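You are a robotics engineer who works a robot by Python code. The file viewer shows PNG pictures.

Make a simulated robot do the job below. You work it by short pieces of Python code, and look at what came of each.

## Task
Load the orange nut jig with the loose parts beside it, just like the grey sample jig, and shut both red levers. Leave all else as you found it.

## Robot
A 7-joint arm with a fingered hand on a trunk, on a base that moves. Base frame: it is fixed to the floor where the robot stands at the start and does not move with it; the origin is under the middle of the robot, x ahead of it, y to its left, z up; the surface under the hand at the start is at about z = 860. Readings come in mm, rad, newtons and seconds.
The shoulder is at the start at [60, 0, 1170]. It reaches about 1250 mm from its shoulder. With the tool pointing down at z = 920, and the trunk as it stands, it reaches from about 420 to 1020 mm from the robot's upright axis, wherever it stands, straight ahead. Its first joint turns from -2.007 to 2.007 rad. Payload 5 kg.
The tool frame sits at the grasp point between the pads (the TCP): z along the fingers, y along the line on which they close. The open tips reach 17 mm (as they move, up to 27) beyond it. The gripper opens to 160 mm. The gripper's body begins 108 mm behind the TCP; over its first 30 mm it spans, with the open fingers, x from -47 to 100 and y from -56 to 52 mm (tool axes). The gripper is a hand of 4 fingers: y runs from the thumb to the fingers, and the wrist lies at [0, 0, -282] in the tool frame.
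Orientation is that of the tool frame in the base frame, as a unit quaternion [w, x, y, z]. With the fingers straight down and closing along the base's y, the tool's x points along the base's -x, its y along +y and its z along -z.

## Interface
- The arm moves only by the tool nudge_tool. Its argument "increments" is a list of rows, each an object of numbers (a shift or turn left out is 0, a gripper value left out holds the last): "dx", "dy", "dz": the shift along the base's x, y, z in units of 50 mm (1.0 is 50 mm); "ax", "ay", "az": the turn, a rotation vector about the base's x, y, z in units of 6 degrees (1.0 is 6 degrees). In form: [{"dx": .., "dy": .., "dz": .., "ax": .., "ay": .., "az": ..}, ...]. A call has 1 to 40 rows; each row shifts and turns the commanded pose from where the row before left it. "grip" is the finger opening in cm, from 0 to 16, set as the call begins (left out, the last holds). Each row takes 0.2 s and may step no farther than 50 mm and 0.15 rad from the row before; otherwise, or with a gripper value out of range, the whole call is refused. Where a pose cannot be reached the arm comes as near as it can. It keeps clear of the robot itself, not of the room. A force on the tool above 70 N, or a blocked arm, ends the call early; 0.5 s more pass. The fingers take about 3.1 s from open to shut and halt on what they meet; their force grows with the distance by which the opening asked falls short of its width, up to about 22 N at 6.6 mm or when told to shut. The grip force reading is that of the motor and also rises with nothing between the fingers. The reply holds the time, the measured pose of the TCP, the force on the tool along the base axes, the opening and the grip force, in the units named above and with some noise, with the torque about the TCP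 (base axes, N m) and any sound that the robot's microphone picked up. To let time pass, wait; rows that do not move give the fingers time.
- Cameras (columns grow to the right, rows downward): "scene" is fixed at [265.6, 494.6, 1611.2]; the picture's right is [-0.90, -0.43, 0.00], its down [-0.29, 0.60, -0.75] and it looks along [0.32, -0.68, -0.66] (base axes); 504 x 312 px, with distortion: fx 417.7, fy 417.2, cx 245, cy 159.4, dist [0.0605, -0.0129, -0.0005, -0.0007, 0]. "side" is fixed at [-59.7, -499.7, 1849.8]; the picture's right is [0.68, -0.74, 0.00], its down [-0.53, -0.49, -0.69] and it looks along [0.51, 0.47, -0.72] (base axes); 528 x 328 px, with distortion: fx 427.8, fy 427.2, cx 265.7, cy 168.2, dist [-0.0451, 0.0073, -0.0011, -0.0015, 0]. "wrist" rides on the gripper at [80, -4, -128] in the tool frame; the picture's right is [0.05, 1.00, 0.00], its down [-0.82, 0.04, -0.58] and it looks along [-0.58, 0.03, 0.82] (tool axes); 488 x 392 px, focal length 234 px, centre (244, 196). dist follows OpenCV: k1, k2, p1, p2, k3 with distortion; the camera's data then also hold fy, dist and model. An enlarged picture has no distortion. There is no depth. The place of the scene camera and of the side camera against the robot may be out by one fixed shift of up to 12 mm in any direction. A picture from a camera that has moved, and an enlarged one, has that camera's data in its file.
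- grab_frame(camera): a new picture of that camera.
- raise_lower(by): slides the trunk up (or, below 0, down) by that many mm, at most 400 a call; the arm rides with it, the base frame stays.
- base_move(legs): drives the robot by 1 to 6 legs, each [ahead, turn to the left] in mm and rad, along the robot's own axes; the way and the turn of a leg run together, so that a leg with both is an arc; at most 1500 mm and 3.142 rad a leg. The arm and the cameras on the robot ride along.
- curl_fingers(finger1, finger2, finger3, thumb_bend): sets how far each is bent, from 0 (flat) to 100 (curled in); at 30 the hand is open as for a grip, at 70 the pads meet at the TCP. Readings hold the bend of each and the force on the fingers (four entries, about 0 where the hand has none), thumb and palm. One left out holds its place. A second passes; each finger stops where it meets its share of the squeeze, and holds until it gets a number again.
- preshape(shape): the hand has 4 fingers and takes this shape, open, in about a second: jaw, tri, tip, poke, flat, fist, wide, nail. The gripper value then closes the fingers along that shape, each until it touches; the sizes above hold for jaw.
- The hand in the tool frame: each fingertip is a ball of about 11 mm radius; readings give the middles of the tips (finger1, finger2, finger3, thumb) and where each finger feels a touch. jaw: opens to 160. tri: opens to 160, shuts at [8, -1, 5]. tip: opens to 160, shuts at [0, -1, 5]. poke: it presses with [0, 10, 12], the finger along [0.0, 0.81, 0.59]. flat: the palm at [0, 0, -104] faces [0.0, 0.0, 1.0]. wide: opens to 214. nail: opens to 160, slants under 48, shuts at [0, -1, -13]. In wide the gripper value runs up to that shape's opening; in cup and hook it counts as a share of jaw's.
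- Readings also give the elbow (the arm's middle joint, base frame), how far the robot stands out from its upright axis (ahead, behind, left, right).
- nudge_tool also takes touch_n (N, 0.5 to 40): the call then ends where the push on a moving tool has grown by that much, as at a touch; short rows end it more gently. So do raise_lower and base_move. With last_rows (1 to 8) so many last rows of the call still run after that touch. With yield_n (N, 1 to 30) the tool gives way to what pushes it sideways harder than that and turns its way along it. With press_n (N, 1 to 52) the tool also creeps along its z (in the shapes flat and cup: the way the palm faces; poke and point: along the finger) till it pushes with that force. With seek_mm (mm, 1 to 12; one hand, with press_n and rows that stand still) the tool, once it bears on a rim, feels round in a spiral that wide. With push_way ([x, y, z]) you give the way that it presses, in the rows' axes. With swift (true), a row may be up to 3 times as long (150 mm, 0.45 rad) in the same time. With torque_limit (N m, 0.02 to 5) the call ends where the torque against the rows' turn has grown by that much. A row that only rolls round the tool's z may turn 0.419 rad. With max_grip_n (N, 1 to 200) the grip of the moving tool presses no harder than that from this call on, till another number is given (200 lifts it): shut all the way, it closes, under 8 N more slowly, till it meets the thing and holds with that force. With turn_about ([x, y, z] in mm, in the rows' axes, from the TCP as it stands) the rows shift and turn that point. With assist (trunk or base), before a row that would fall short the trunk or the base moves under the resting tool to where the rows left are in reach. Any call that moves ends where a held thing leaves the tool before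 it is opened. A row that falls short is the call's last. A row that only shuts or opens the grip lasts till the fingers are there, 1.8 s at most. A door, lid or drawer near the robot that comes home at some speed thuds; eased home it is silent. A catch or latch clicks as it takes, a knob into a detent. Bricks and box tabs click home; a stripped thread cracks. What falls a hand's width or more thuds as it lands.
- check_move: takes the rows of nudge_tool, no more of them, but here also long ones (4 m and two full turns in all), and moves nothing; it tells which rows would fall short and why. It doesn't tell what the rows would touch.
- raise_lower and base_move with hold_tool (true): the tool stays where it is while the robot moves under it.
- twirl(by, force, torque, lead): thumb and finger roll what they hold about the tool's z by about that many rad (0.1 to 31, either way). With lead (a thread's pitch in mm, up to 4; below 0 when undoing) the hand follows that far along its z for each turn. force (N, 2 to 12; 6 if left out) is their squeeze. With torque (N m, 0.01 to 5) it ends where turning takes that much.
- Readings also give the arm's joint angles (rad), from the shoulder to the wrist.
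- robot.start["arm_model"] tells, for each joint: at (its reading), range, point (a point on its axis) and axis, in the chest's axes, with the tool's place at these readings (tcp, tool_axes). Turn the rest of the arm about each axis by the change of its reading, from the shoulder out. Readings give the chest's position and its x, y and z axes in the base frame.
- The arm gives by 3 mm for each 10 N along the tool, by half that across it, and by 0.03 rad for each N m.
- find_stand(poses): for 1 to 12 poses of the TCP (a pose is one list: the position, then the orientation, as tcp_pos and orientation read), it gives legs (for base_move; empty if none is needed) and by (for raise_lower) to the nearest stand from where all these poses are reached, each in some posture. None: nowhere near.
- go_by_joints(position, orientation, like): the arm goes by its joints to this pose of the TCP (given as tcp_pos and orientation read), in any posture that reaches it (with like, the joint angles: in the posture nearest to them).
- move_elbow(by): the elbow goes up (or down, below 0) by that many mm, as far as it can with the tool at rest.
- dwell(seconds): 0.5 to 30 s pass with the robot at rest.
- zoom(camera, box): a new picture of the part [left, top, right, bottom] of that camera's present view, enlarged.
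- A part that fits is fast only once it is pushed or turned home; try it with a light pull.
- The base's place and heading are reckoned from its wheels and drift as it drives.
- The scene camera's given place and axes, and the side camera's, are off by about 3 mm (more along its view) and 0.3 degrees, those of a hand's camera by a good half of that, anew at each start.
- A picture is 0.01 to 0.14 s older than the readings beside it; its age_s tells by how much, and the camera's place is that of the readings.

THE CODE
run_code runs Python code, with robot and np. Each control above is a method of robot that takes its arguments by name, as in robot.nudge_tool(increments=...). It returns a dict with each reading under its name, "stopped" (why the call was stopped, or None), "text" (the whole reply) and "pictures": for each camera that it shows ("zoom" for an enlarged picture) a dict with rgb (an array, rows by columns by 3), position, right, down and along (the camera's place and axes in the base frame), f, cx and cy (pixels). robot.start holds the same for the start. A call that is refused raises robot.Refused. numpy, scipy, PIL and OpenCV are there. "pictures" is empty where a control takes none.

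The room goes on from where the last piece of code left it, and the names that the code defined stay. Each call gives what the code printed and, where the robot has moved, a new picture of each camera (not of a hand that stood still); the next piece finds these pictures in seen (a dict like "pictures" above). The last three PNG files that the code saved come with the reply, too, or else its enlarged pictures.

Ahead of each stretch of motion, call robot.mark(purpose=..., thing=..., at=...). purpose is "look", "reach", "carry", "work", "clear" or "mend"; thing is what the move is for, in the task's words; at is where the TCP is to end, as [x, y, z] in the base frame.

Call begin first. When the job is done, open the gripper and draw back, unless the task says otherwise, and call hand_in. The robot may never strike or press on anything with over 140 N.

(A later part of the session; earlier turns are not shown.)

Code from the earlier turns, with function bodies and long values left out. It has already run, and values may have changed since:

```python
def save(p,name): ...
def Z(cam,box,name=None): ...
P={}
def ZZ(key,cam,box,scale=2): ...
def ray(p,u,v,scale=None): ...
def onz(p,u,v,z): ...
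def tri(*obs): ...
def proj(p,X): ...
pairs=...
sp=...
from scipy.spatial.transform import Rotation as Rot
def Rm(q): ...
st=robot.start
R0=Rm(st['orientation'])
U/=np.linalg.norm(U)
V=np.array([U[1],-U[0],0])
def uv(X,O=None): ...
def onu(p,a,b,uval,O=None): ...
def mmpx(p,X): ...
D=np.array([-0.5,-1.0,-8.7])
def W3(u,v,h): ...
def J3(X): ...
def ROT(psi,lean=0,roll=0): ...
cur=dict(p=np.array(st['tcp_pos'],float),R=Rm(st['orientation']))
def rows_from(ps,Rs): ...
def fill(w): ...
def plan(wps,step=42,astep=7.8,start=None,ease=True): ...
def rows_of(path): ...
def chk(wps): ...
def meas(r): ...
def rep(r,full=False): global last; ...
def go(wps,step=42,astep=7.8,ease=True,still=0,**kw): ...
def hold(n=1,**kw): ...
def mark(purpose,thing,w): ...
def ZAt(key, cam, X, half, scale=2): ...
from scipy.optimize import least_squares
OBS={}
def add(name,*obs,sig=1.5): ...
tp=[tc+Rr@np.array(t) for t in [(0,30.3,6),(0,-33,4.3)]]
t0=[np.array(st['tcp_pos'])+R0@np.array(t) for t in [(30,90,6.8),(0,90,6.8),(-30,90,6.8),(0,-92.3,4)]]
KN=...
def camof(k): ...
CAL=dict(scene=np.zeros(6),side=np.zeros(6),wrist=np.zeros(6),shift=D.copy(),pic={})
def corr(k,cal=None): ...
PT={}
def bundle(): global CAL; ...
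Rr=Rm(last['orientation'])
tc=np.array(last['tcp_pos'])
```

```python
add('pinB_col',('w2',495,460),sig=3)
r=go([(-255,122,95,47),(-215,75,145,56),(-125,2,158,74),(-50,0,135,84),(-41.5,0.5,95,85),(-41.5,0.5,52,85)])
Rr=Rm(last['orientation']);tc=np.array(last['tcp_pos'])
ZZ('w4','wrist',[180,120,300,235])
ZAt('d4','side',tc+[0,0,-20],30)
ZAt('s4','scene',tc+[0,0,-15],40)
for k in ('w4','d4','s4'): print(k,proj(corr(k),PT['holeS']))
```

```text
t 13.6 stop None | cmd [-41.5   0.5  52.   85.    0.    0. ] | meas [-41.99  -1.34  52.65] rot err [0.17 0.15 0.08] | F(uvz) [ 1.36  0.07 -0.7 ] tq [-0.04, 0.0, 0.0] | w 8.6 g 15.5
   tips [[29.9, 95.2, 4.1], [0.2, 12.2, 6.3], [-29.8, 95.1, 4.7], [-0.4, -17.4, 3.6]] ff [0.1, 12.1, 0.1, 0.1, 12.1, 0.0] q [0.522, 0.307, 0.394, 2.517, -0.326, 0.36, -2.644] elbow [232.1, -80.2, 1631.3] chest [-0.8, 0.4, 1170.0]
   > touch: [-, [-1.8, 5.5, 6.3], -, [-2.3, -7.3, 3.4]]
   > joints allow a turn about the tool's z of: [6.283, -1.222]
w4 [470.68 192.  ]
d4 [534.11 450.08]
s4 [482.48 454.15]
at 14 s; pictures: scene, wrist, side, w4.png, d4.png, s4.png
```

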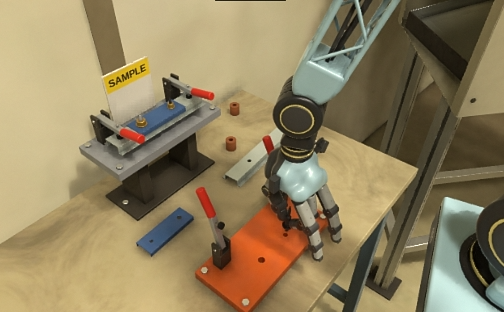

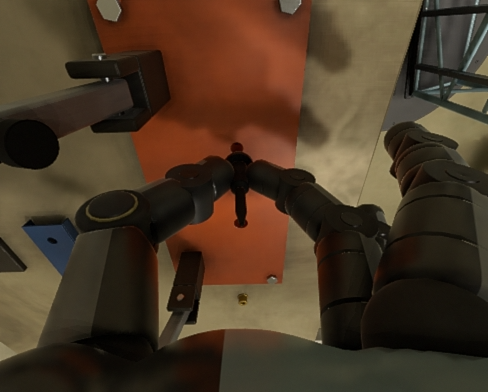

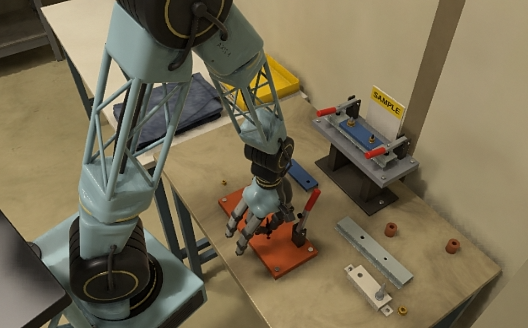

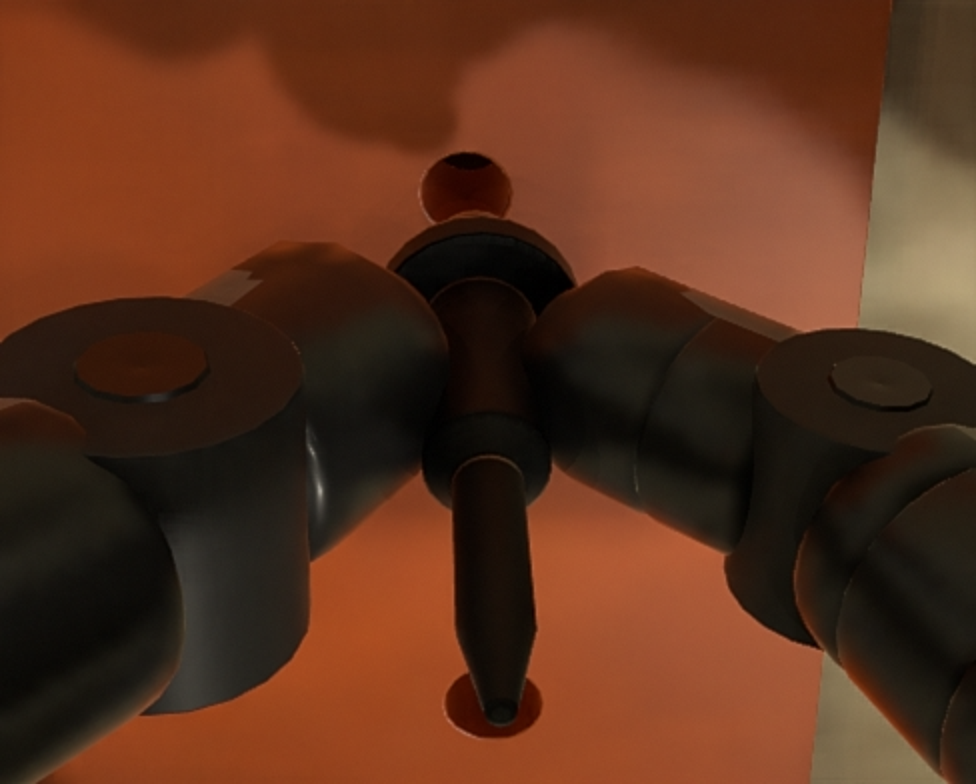

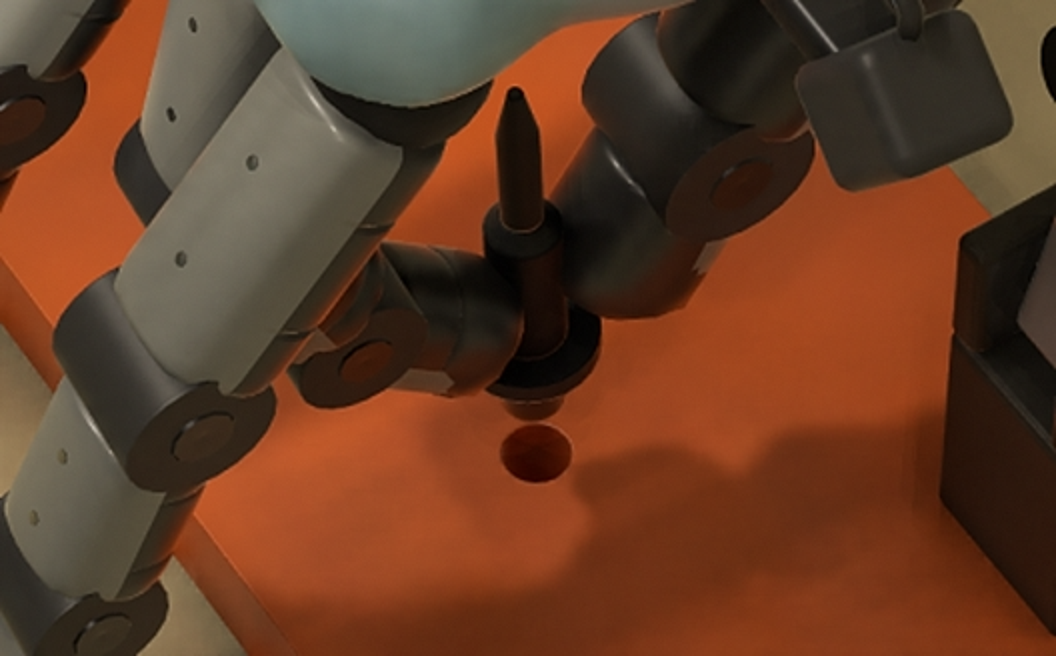

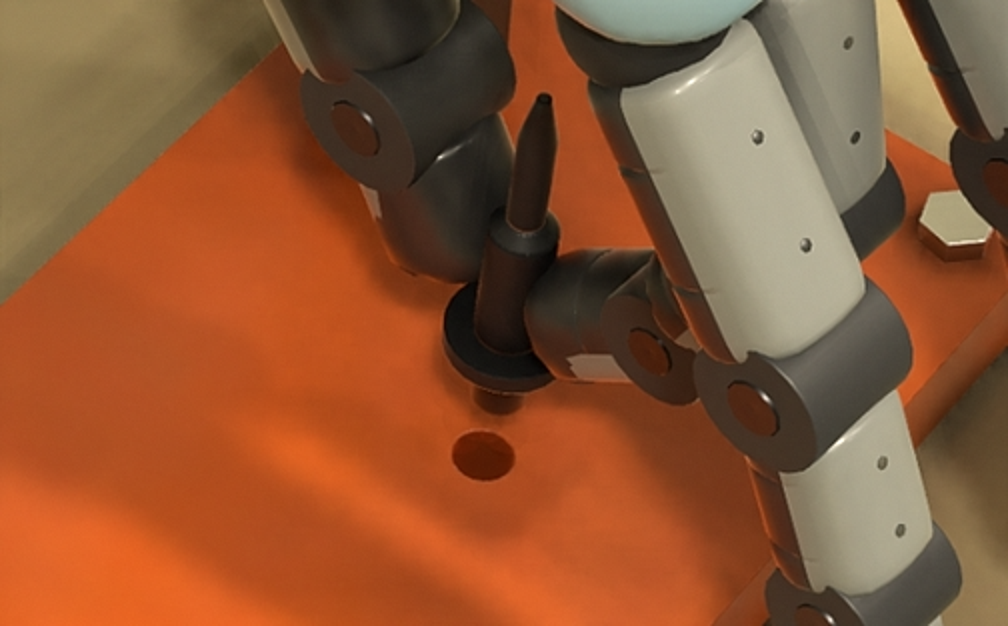

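```python
add('holeS',('w4',465.5,194),('d4',536,453),('s4',483.5,455),sig=1.5)
add('holeL',('w4',493.5,706),sig=1.5)
add('h4_tip',('w4',500,711),('d4',514.5,92),('s4',544.5,99),sig=2)
add('h4_sh',('w4',487,462),('d4',523,231),('s4',525,238),sig=3)
add('h3_tip',('w3',494,687),('d3',566,139),sig=2)
add('blk_hole',('w3',498.5,210),('d3',467.5,460),sig=1.5)
add('blk_c1',('w3',713,222),('d3',288,428),sig=2.5)
bundle()
def TRI(*obs):
    X,e=tri(*[(corr(o[0]),o[1],o[2]) for o in obs]); return J3(X),e
for n in ['holeS','holeL','h4_tip','h4_sh','blk_hole','pinS_tip','pinS_col']: print(n,J3(PT[n]))
print('col',TRI(('d4',543,338),('s4',503,328)))
print('end',TRI(('d4',533,400),('s4',497,398)))
a=PT['h4_tip'];b=PT['h4_sh'];d=(b-a)/np.linalg.norm(b-a)
print('tilt',np.degrees([d@U,d@V]))
for L in (59.5,63.5,75,80): 
    X=a+d*L;print(L,J3(X),[proj(corr(k),X) for k in('w4','d4','s4')])
```

```text
rms 0.42281092303506795 []
{'scene': array([-0.92, -0.4 ,  1.08, -0.17, -0.02,  0.06]), 'side': array([-0.71,  0.73, -0.45, -0.1 ,  0.03, -0.05]), 'wrist': array([ 1.04,  1.12,  2.11, -0.08,  0.12,  0.02]), 'shift': array([ 1.55, -0.32, -5.52])}
holeS [-40.84   2.7   -2.33]
holeL [43.33  2.81 -1.74]
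h4_tip [-41.01  -1.79  91.84]
h4_sh [-40.9   -0.53  57.49]
blk_hole [-264.78  131.87    0.55]
pinS_tip [-334.14  132.35   62.31]
pinS_col [-334.25  132.6     2.94]
col (array([-42.77,   2.5 ,  30.05]), [0.03, 0.03])
end (array([-41.63,   1.58,  13.33]), [0.02, 0.02])
tilt [0.18 2.11]
59.5 [-40.83   0.4   32.39] [array([481.  , 329.64]), array([524.32, 326.36]), array([507.45, 331.88])]
63.5 [-40.81   0.54  28.39] [array([480.11, 311.76]), array([524.97, 341.44]), array([505.11, 346.8 ])]
75 [-40.78   0.97  16.9 ] [array([477.71, 263.96]), array([526.81, 384.35]), array([498.48, 389.18])]
80 [-40.76   1.15  11.9 ] [array([476.75, 244.69]), array([527.61, 402.81]), array([495.63, 407.38])]
at 14 s; pictures: none, as the robot has not moved
```

```python
r=go([(-41.3,3.3,40,85,0,-2.1)],step=6)
Rr=Rm(last['orientation']);tc=np.array(last['tcp_pos'])
ZZ('w5','wrist',[180,120,300,235])
ZAt('d5','side',tc+[0,0,-12],30)
ZAt('s5','scene',tc+[0,0,-8],40)
for k in ('w5','d5','s5'): print(k,proj(corr(k),PT['holeS']))
```

```text
t 14.9 stop None | cmd [-41.3   3.3  40.   85.    0.   -2.1] | meas [-42.27   2.44  40.45] rot err [ 0.02 -0.19  0.08] | F(uvz) [ 0.97 -1.07 -0.3 ] tq [-0.01, 0.02, -0.01] | w 8.6 g 14.9
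   tips [[29.9, 95.2, 4.1], [0.2, 12.2, 6.3], [-29.8, 95.1, 4.7], [-0.4, -17.4, 3.6]] ff [0.0, 12.2, 0.0, 0.1, 12.2, 0.1] q [0.506, 0.353, 0.38, 2.489, -0.34, 0.38, -2.63] elbow [249.9, -88.9, 1622.4] chest [-0.5, 0.4, 1170.0]
   > touch: [-, [-1.7, 4.5, 5.6], -, [-1.6, -7.1, 3.5]]
   > joints allow a turn about the tool's z of: [6.283, -1.222]
w5 [484.89 236.27]
d5 [518.09 440.39]
s5 [508.2  447.62]
at 15 s; pictures: scene, wrist, side, w5.png, d5.png, s5.png
```

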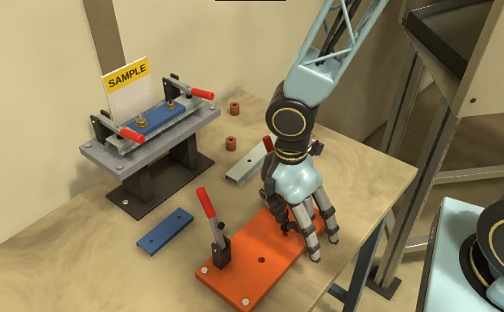

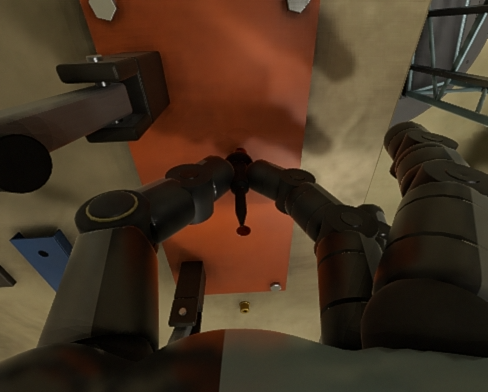

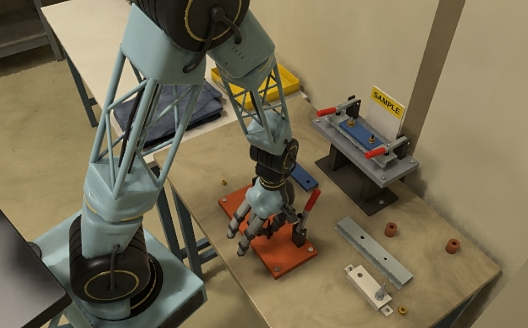

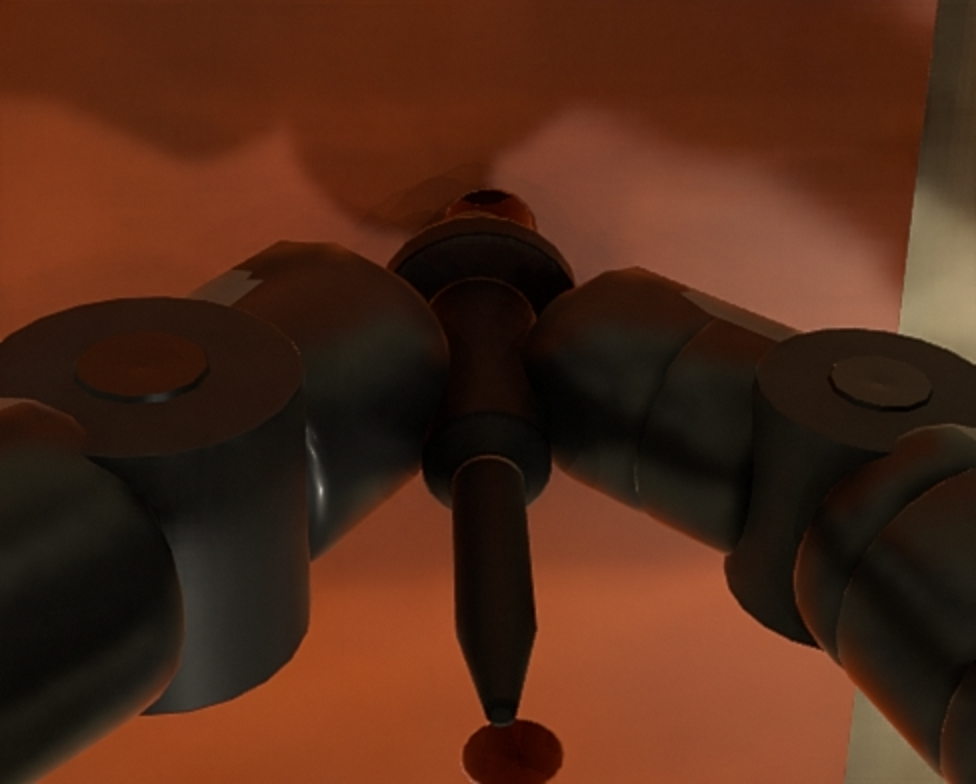

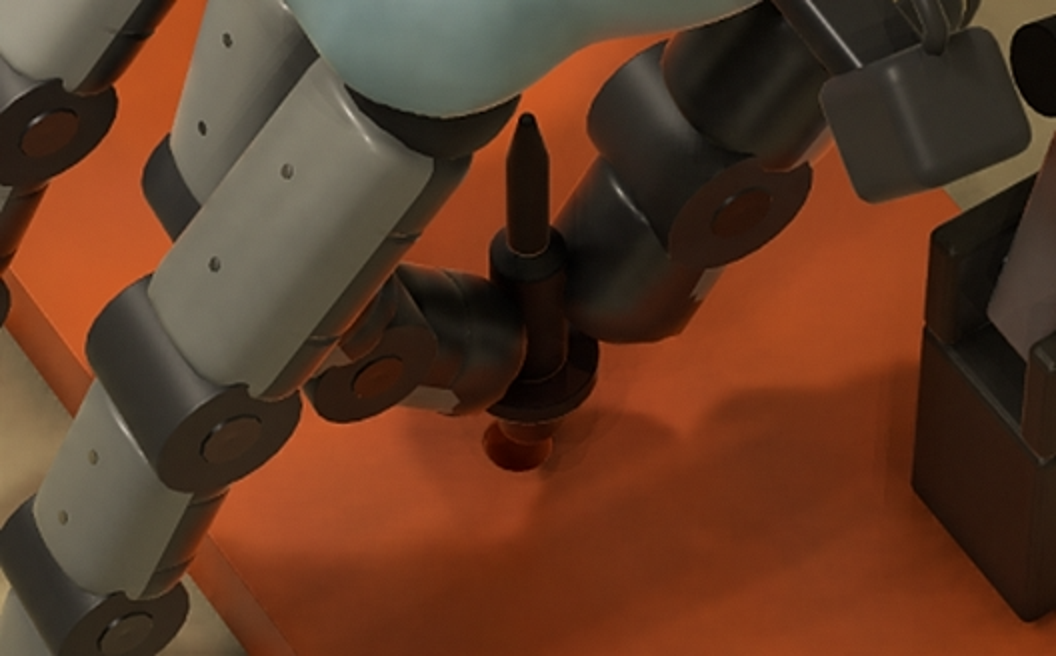

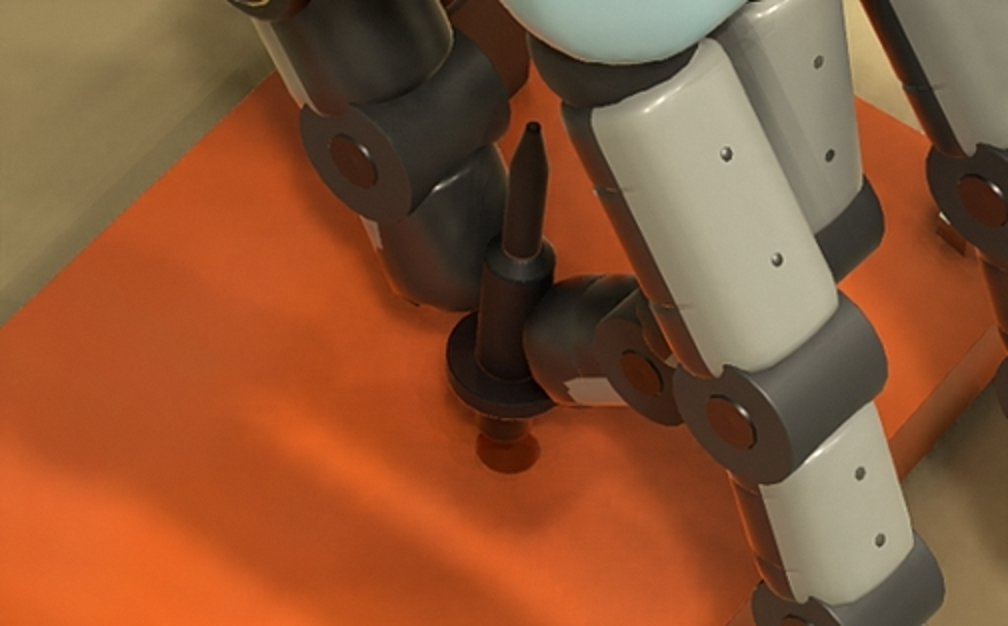

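```python
print(TRI(('w5',500,711),('d5',527,118),('s5',533.5,127)),TRI(('w5',487,462),('d5',528.5,254),('s5',520,263)),TRI(('d5',527,422),('s5',504,424)))
r=go([(-40.8,2.1,38,85,0,-2.1),(-40.8,2.1,18,85,0,-2.1)],step=2,touch_n=6,ease=False)
Rr=Rm(last['orientation']);tc=np.array(last['tcp_pos'])
ZZ('w6','wrist',[180,120,300,235])
ZAt('d6','side',tc+[0,0,-5],30)
ZAt('s6','scene',tc+[0,0,0],40)
```

```text
(array([-40.93,   3.83,  79.9 ]), [0.61, 0.47, 0.21]) (array([-41.01,   3.98,  45.92]), [0.4, 0.34, 0.12]) (array([-41.38,   4.17,   2.36]), [0.15, 0.15])
t 17.8 stop stopped in row 12: the force on the tool changed by as much as was asked; the commanded pose now lies on the row's line, as far along as the tool got | cmd [-41.1    1.73  21.45  85.     0.    -2.1 ] | meas [-41.1    1.73  21.45] rot err [ 0.02 -0.19  0.08] | F(uvz) [-0.51 -0.39  0.7 ] tq [0.01, 0.01, 0.02] | w 8.9 g 14.5
   tips [[29.9, 95.2, 4.1], [0.2, 12.2, 6.3], [-29.8, 95.1, 4.7], [-0.2, -16.1, 2.9]] ff [0.1, 13.6, 0.0, 0.1, 13.9, 0.0] q [0.459, 0.398, 0.333, 2.494, -0.391, 0.328, -2.58] elbow [273.7, -89.6, 1613.0] chest [-0.6, 0.3, 1170.0]
   > touch: [-, [-1.4, 4.4, 4.7], -, [-1.5, -7.0, 3.4]]
   > joints allow a turn about the tool's z of: [6.283, -1.222]
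   > stopped in row 12: the force on the tool changed by as much as was asked; the commanded pose now lies on the row's line, as far along as the tool got
at 18 s; pictures: scene, wrist, side, w6.png, d6.png, s6.png
```

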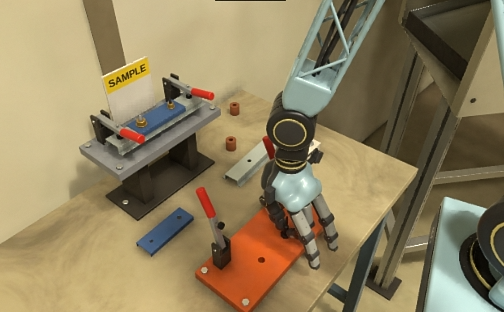

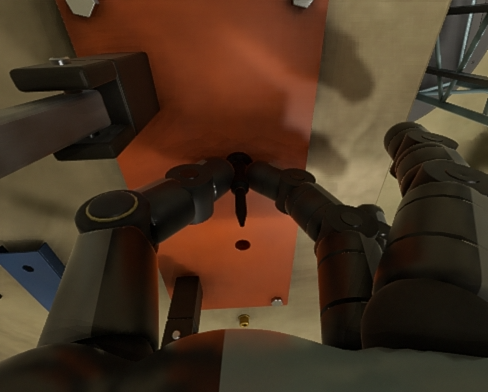

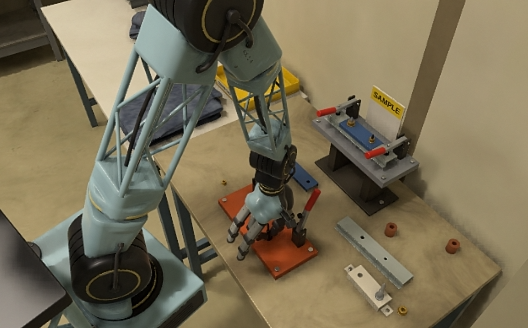

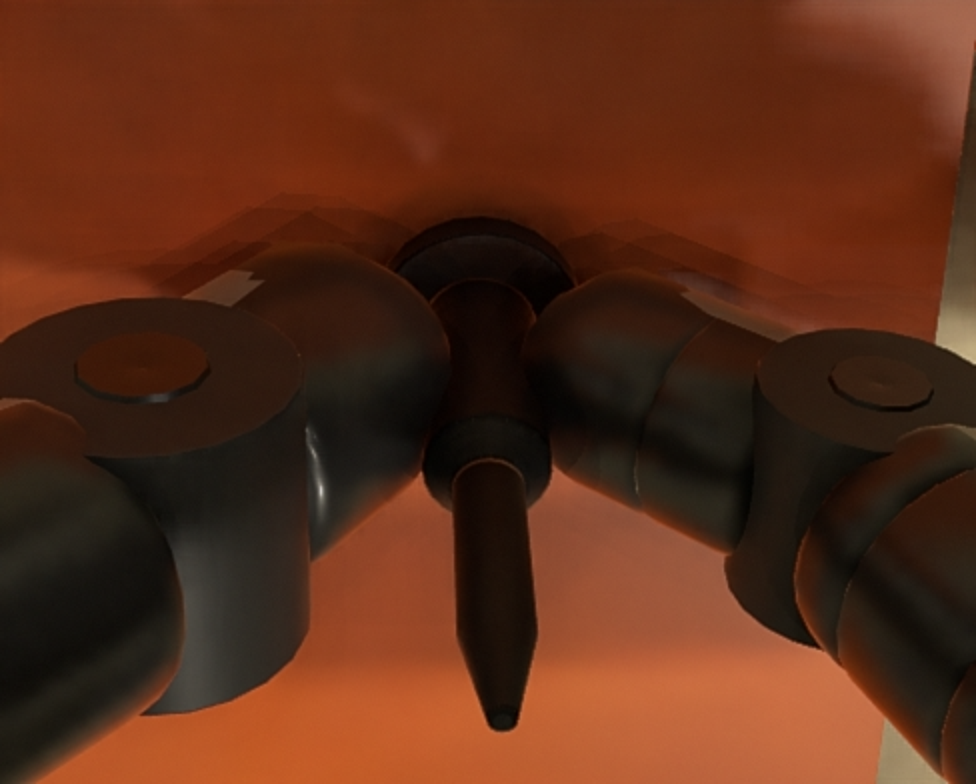

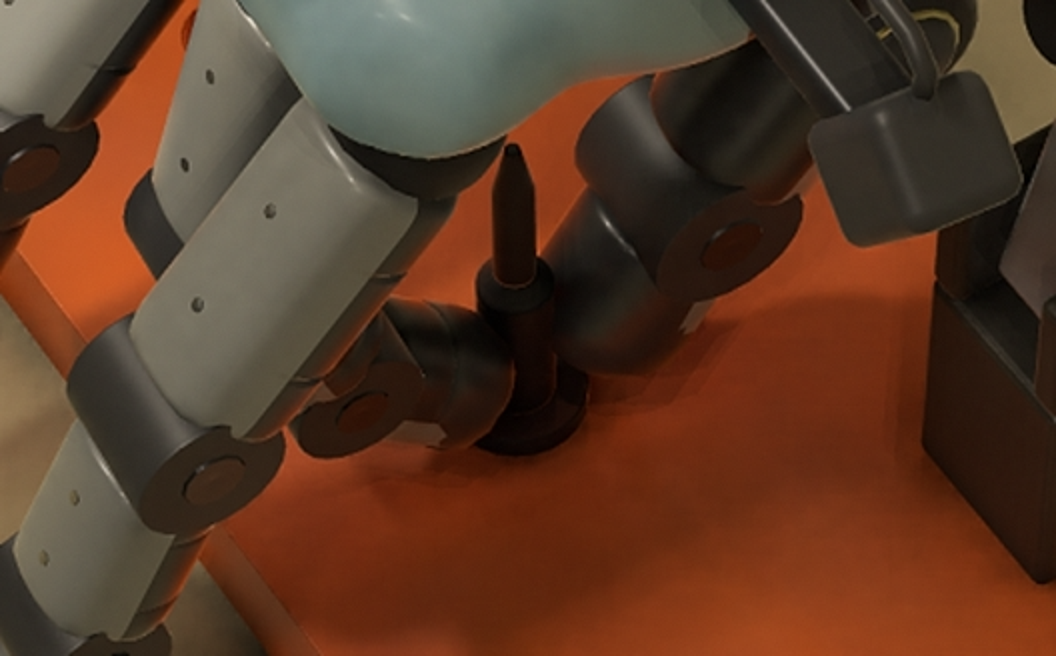

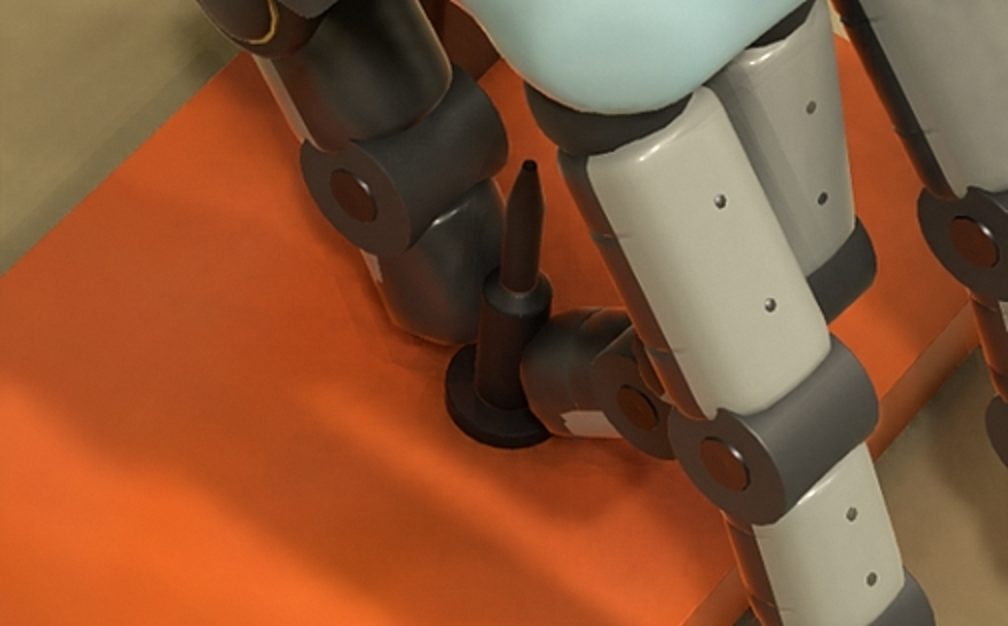

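```python
print('tip',TRI(('w6',502,717),('d6',512.5,149),('s6',529.5,166)))
def go(wps,step=42,astep=7.8,ease=True,still=0,pre=0,**kw):
    path=plan(wps,step,astep,ease=ease)
    rows=[dict(dx=0.0)]*pre+rows_of(path)+[dict(dx=0.0)]*still
    assert len(rows)<=40,len(rows)
    r=robot.nudge_tool(increments=rows,**kw)
    cur['w']=path[-1].copy()
    if r['stopped']:
        t=np.linspace(0,len(path)-1,2000)
        F=np.stack([np.interp(t,np.arange(len(path)),path[:,i]) for i in range(6)],1)
        cur['w']=F[np.argmin(np.linalg.norm(F[:,:3]-J3(r['tcp_pos']),axis=1))].copy()
    elif 'press_n' in kw or 'yield_n' in kw:
        cur['w'][:3]=J3(r['tcp_pos'])
    rep(r);return r
def now():
    global Rr,tc
    Rr=Rm(last['orientation']);tc=np.array(last['tcp_pos'])
cur['w'][:2]=[-40.8,2.1]
mark('clear','black pin',(-41,2,90))
r=hold(1,grip=3.0)
mark('reach','silver pin',(-333,131.2,24))
r=go([(-41,2,60,85,0,-1),(-43,1,105,85),(-60,-2,148,83),(-135,2,162,73),(-250,80,145,55),(-328,128,110,45),(-333,132.9,70,45),(-333,132.9,25.5,45)],step=38)
now()
ZZ('w7','wrist',[160,110,320,240])
ZAt('d7','side',tc+[0,0,0],35)
ZAt('s7','scene',W3(0,0,20),50)
print(Rr.T@(PT['pinS_tip']-tc),Rr.T@(PT['pinS_col']-tc),proj(corr('w7'),PT['pinS_tip']),proj(corr('w7'),PT['pinS_col']))
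```

```text
tip (array([-39.28,   1.95,  60.85]), [0.44, 0.38, 0.22])
t 19.5 stop None | cmd [-40.8    2.1   21.45  85.     0.    -2.1 ] | meas [-40.91   1.68  21.25] rot err [ 0.02 -0.19  0.08] | F(uvz) [0.24 0.56 0.4 ] tq [0.0, -0.02, 0.0] | w 32.2 g 0.0
   tips [[30.1, 124.5, -14.4], [0.4, 25.7, 6.2], [-30.1, 124.4, -13.9], [-0.1, -28.3, 3.9]] ff [0.0, 0.0, 0.1, 0.0, 0.1, 0.1] q [0.459, 0.398, 0.333, 2.494, -0.391, 0.328, -2.58] elbow [273.7, -89.6, 1613.0] chest [-0.6, 0.3, 1170.0]
   > mean force: [-0.08, -0.65, 0.51]
   > joints allow a turn about the tool's z of: [6.283, -1.222]
t 23.4 stop None | cmd [-333.   132.9   25.5   45.     0.     0. ] | meas [-333.97  133.32   25.25] rot err [-0.16 -0.04  0.06] | F(uvz) [ 0.58 -0.15 -0.4 ] tq [-0.01, 0.01, -0.02] | w 32.5 g 0.0
   tips [[29.9, 125.2, -15.0], [0.4, 25.7, 6.2], [-30.2, 124.7, -14.6], [-0.1, -28.3, 3.9]] ff [0.0, 0.0, 0.0, 0.0, 0.1, 0.0] q [0.864, 0.572, 0.182, 2.058, -0.195, 0.525, -2.653] elbow [261.4, -227.7, 1566.6] chest [-0.8, 0.2, 1170.0]
   > joints allow a turn about the tool's z of: [6.283, -1.222]
[  0.76   0.48 -37.05] [ 0.74  0.37 22.31] [517.29 649.08] [513.7  321.27]
at 23 s; pictures: scene, wrist, side, w7.png, d7.png, s7.png
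```

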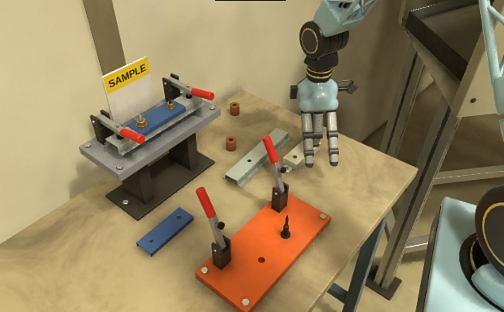

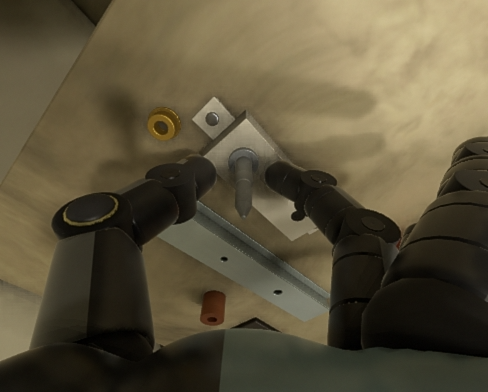

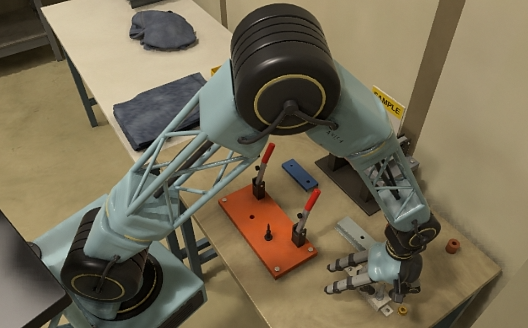

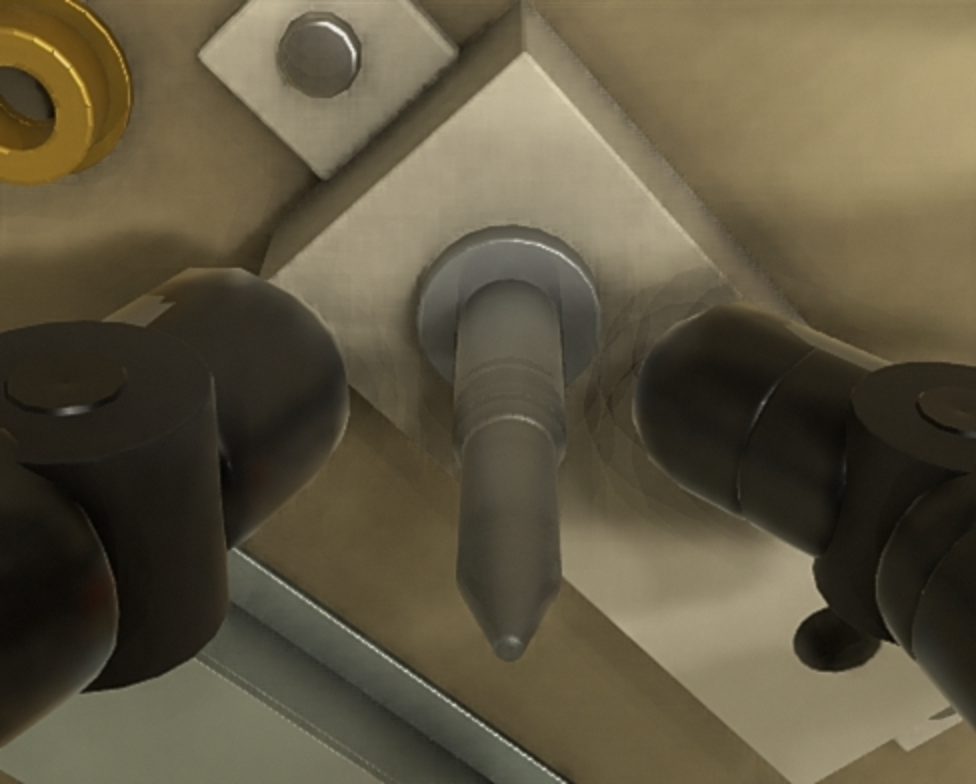

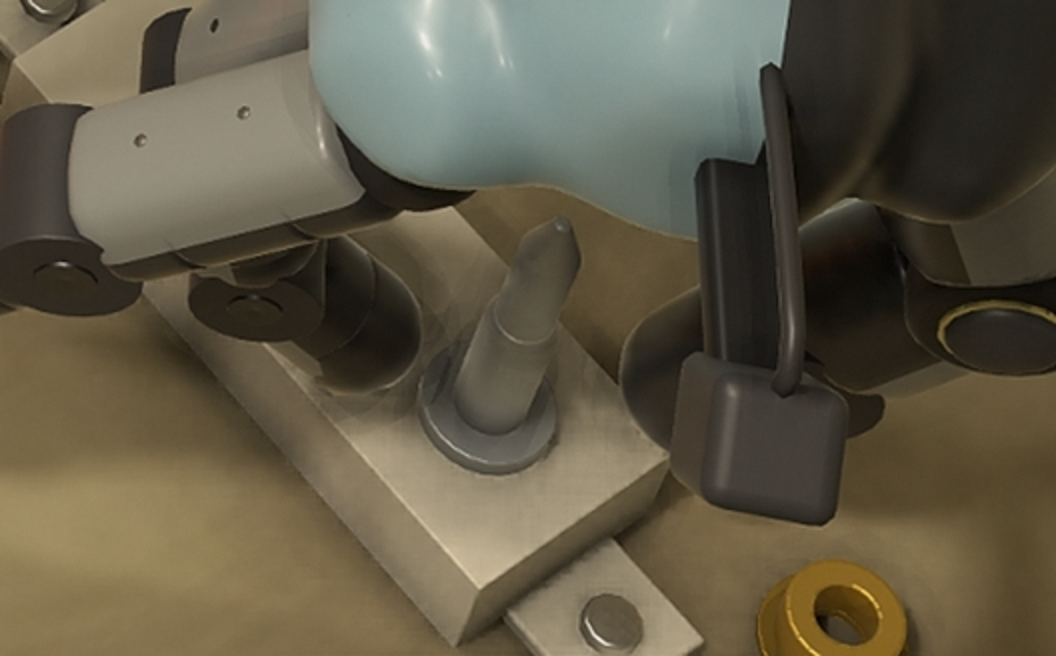

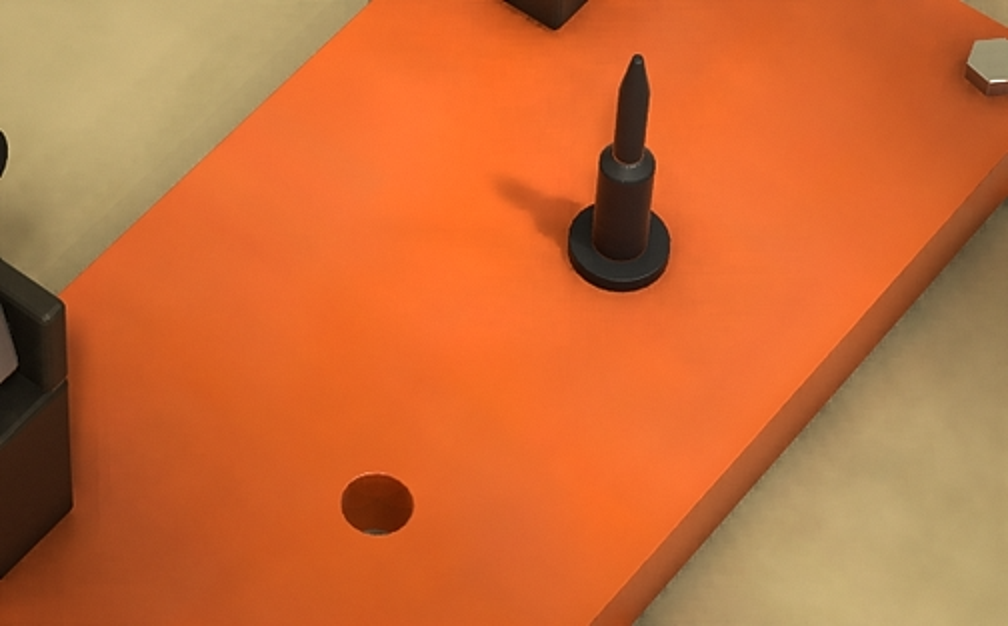

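```python
add('pinS_tip',('w7',509,647),('d7',562,227),sig=2);add('pinS_col',('w7',509.5,319),('d7',489,403),sig=2);add('blk_c2',('w7',526,53),('d7',476,591),sig=2.5)
r=hold(2,grip=0,max_grip_n=15)
mark('carry','silver pin',(43,2,23))
r=go([(-333,132.9,52,45)],step=9,ease=False)
if 5<r['width']<14 and not r['stopped']:
    r=go([(-325,126,90,46),(-245,75,145,56),(-135,2,160,73),(-42,0,145,82),(32,1,118,85,0,-1),(43.3,2.6,85,85,0,-2),(43.3,2.6,47,85,0,-2)])
    now()
    ZZ('w8','wrist',[180,120,300,235])
    ZAt('d8','side',tc+[0,0,-15],30)
    ZAt('s8','scene',tc+[0,0,-10],40)
    for k in ('w8','d8','s8'): print(k,proj(corr(k),PT['holeL']))
```

```text
t 25.5 stop None | cmd [-333.   132.9   25.5   45.     0.     0. ] | meas [-334.58  132.96   24.65] rot err [-0.1   0.06  0.06] | F(uvz) [ 1.98 -2.36 -0.4 ] tq [0.07, 0.04, 0.02] | w 8.5 g 14.7
   tips [[29.9, 109.8, -3.7], [-0.4, 12.9, 5.6], [-30.6, 109.2, -3.2], [-0.5, -17.1, 3.1]] ff [0.0, 14.3, 0.1, 0.0, 12.4, 0.0] q [0.864, 0.574, 0.182, 2.058, -0.195, 0.525, -2.653] elbow [261.4, -227.7, 1566.6] chest [-0.6, 0.2, 1170.0]
   > mean force: [-0.16, 0.35, 0.16]
   > touch: [-, [0.6, 5.4, 6.0], -, [1.2, -7.0, 3.7]]
   > joints allow a turn about the tool's z of: [6.283, -1.222]
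t 26.5 stop None | cmd [-333.   132.9   52.    45.     0.     0. ] | meas [-334.39  132.08   53.05] rot err [-0.16 -0.04 -0.05] | F(uvz) [ 0.58  0.27 -0.9 ] tq [0.0, 0.0, 0.0] | w 8.7 g 14.7
   tips [[30.6, 96.5, 3.7], [-0.4, 12.9, 5.6], [-29.7, 96.2, 4.1], [-0.1, -16.1, 3.1]] ff [0.1, 13.6, 0.0, 0.0, 13.5, 0.0] q [0.881, 0.525, 0.199, 2.058, -0.183, 0.572, -2.663] elbow [246.1, -216.7, 1578.8] chest [-0.8, 0.4, 1170.0]
   > touch: [-, [1.5, 4.4, 5.9], -, [0.6, -7.7, 4.1]]
   > joints allow a turn about the tool's z of: [6.283, -1.222]
t 29.9 stop None | cmd [43.3  2.6 47.  85.   0.  -2. ] | meas [41.35  0.67 49.65] rot err [-0.12 -0.08 -0.17] | F(uvz) [0.32 0.02 0.2 ] tq [0.0, -0.03, -0.01] | w 8.7 g 15.1
   tips [[30.6, 96.5, 3.7], [-0.4, 12.9, 5.6], [-29.7, 96.2, 4.1], [-0.1, -16.1, 3.1]] ff [0.0, 13.3, 0.1, 0.0, 13.4, 0.1] q [0.384, 0.365, 0.482, 2.456, -0.389, 0.421, -2.37] elbow [267.0, -62.6, 1621.6] chest [-0.9, 0.4, 1170.1]
   > touch: [-, [1.2, 5.6, 5.5], -, [0.5, -7.3, 3.6]]
   > joints allow a turn about the tool's z of: [6.283, -1.396]
w8 [472.6  195.73]
d8 [527.4  459.81]
s8 [496.21 468.08]
at 30 s; pictures: scene, wrist, side, w8.png, d8.png, s8.png
```

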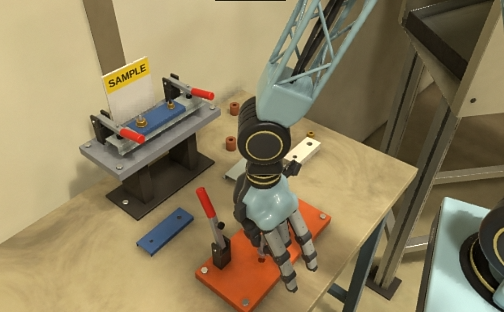

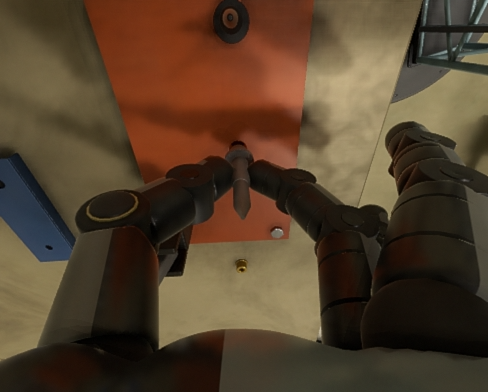

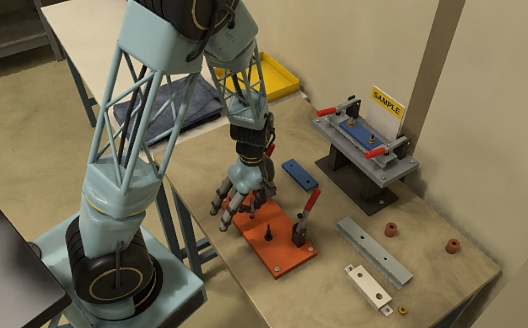

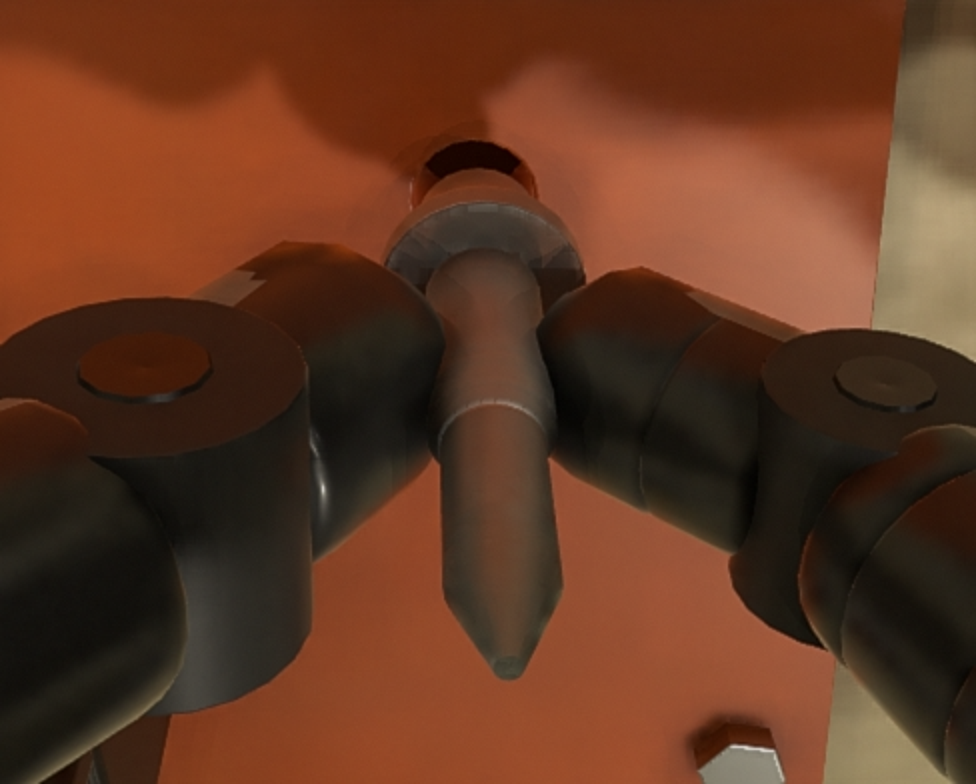

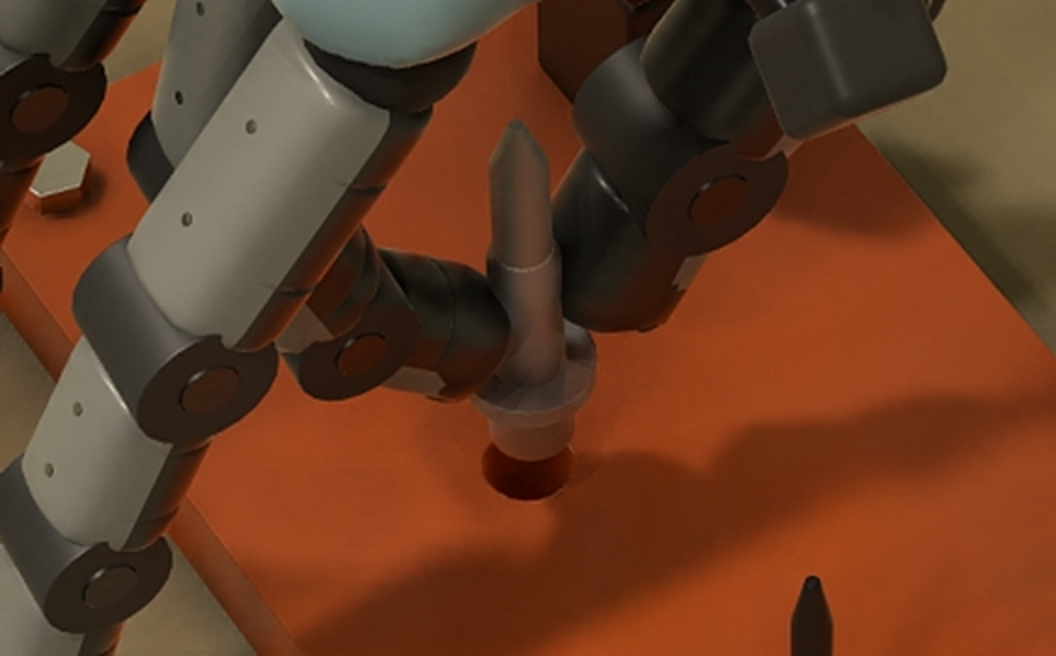

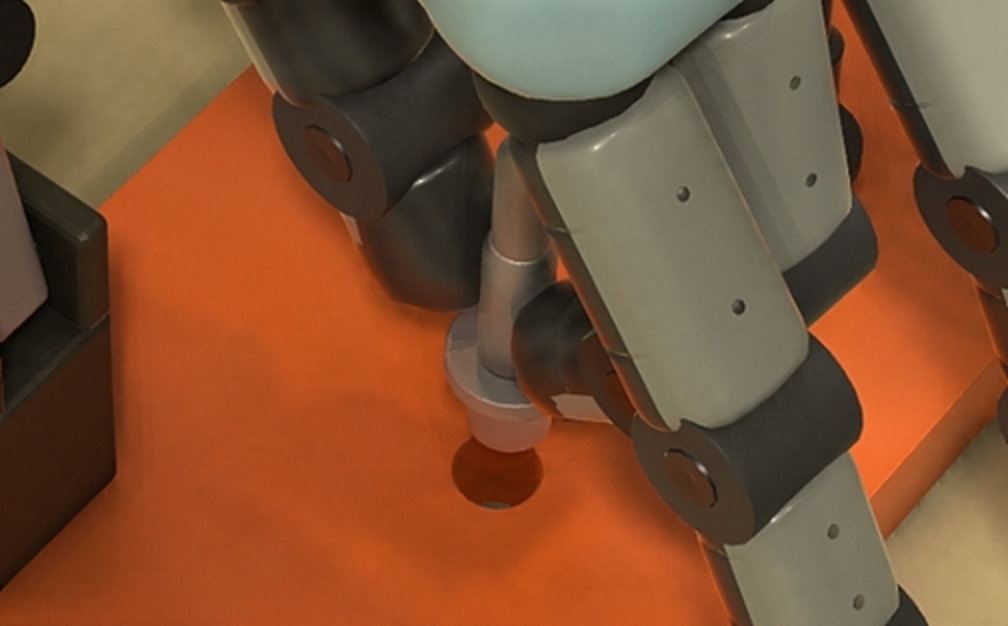

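```python
print('hole',TRI(('w8',475,200),('d8',528.5,462),('s8',497.5,471)))
print('tip',TRI(('w8',509,666),('d8',516,127)))
print('sh',TRI(('w8',494,447),('d8',523,247),('s8',521,241)))
print('col',TRI(('w8',485.5,293),('d8',529,358),('s8',512,348)))
print('end',TRI(('w8',480,222),('d8',530.5,428),('s8',508,418)))
add('holeL',('w8',475,200),('d8',528.5,462),('s8',497.5,471),('s7',377.5,503))
```

```text
hole (array([43.47,  2.63, -1.98]), [0.49, 0.49, 0.22])
tip (array([39.93,  0.91, 88.03]), [0.36, 0.36])
sh (array([40.93,  1.63, 57.02]), [0.42, 0.45, 0.07])
col (array([40.76,  2.12, 28.48]), [0.44, 0.22, 0.36])
end (array([41.12,  2.22,  9.99]), [0.31, 0.29, 0.23])
at 30 s; pictures: none, as the robot has not moved
```

```python
tgt=np.array([44.25,1.7])
r=go([(45.0,2.5,40,85,-0.9,-3)],step=5)
e=tgt-J3(r['tcp_pos'])[:2];print('left',e)
if np.abs(e).max()<2.5:
    c=cur['w'][:2]+0.8*e
    r=go([(c[0],c[1],38.5,85,-0.9,-3),(c[0],c[1],19,85,-0.9,-3)],step=2,touch_n=6,ease=False)
now()
ZZ('w9','wrist',[180,120,300,235])
ZAt('d9','side',tc+[0,0,-5],30)
ZAt('s9','scene',tc+[0,0,0],40)
```

```text
t 30.9 stop None | cmd [45.   2.5 40.  85.  -0.9 -3. ] | meas [43.1   1.87 40.25] rot err [-0.51  0.1   0.01] | F(uvz) [-1.19 -0.63 -1.3 ] tq [-0.01, 0.05, -0.04] | w 8.7 g 15.3
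   tips [[30.6, 96.5, 3.7], [-0.4, 12.9, 5.6], [-29.7, 96.2, 4.1], [-0.1, -16.1, 3.1]] ff [0.0, 13.3, 0.1, 0.0, 13.4, 0.0] q [0.356, 0.389, 0.463, 2.445, -0.41, 0.424, -2.344] elbow [277.7, -60.3, 1617.7] chest [-0.7, 0.4, 1170.0]
   > touch: [-, [1.2, 4.3, 6.4], -, [0.7, -6.8, 3.8]]
   > joints allow a turn about the tool's z of: [6.283, -1.396]
left [ 1.15 -0.17]
t 33.9 stop stopped in row 11: the force on the tool changed by as much as was asked; the commanded pose now lies on the row's line, as far along as the tool got | cmd [45.92  2.36 21.15 85.   -0.9  -3.  ] | meas [46.01  1.14 21.15] rot err [-0.51  0.1   0.01] | F(uvz) [-0.17 -0.27  2.1 ] tq [0.0, 0.02, -0.04] | w 9.1 g 14.9
   tips [[30.6, 96.5, 3.7], [-0.4, 12.9, 5.6], [-29.7, 96.2, 4.1], [-0.1, -16.1, 3.1]] ff [0.0, 14.0, 0.0, 0.1, 14.0, 0.1] q [0.312, 0.431, 0.417, 2.445, -0.457, 0.382, -2.299] elbow [296.0, -57.9, 1606.8] chest [-0.7, 0.3, 1170.0]
   > touch: [-, [0.8, 5.6, 6.5], -, [0.5, -6.8, 2.9]]
   > joints allow a turn about the tool's z of: [6.283, -1.396]
   > stopped in row 11: the force on the tool changed by as much as was asked; the commanded pose now lies on the row's line, as far along as the tool got
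at 34 s; pictures: scene, wrist, side, w9.png, d9.png, s9.png
```

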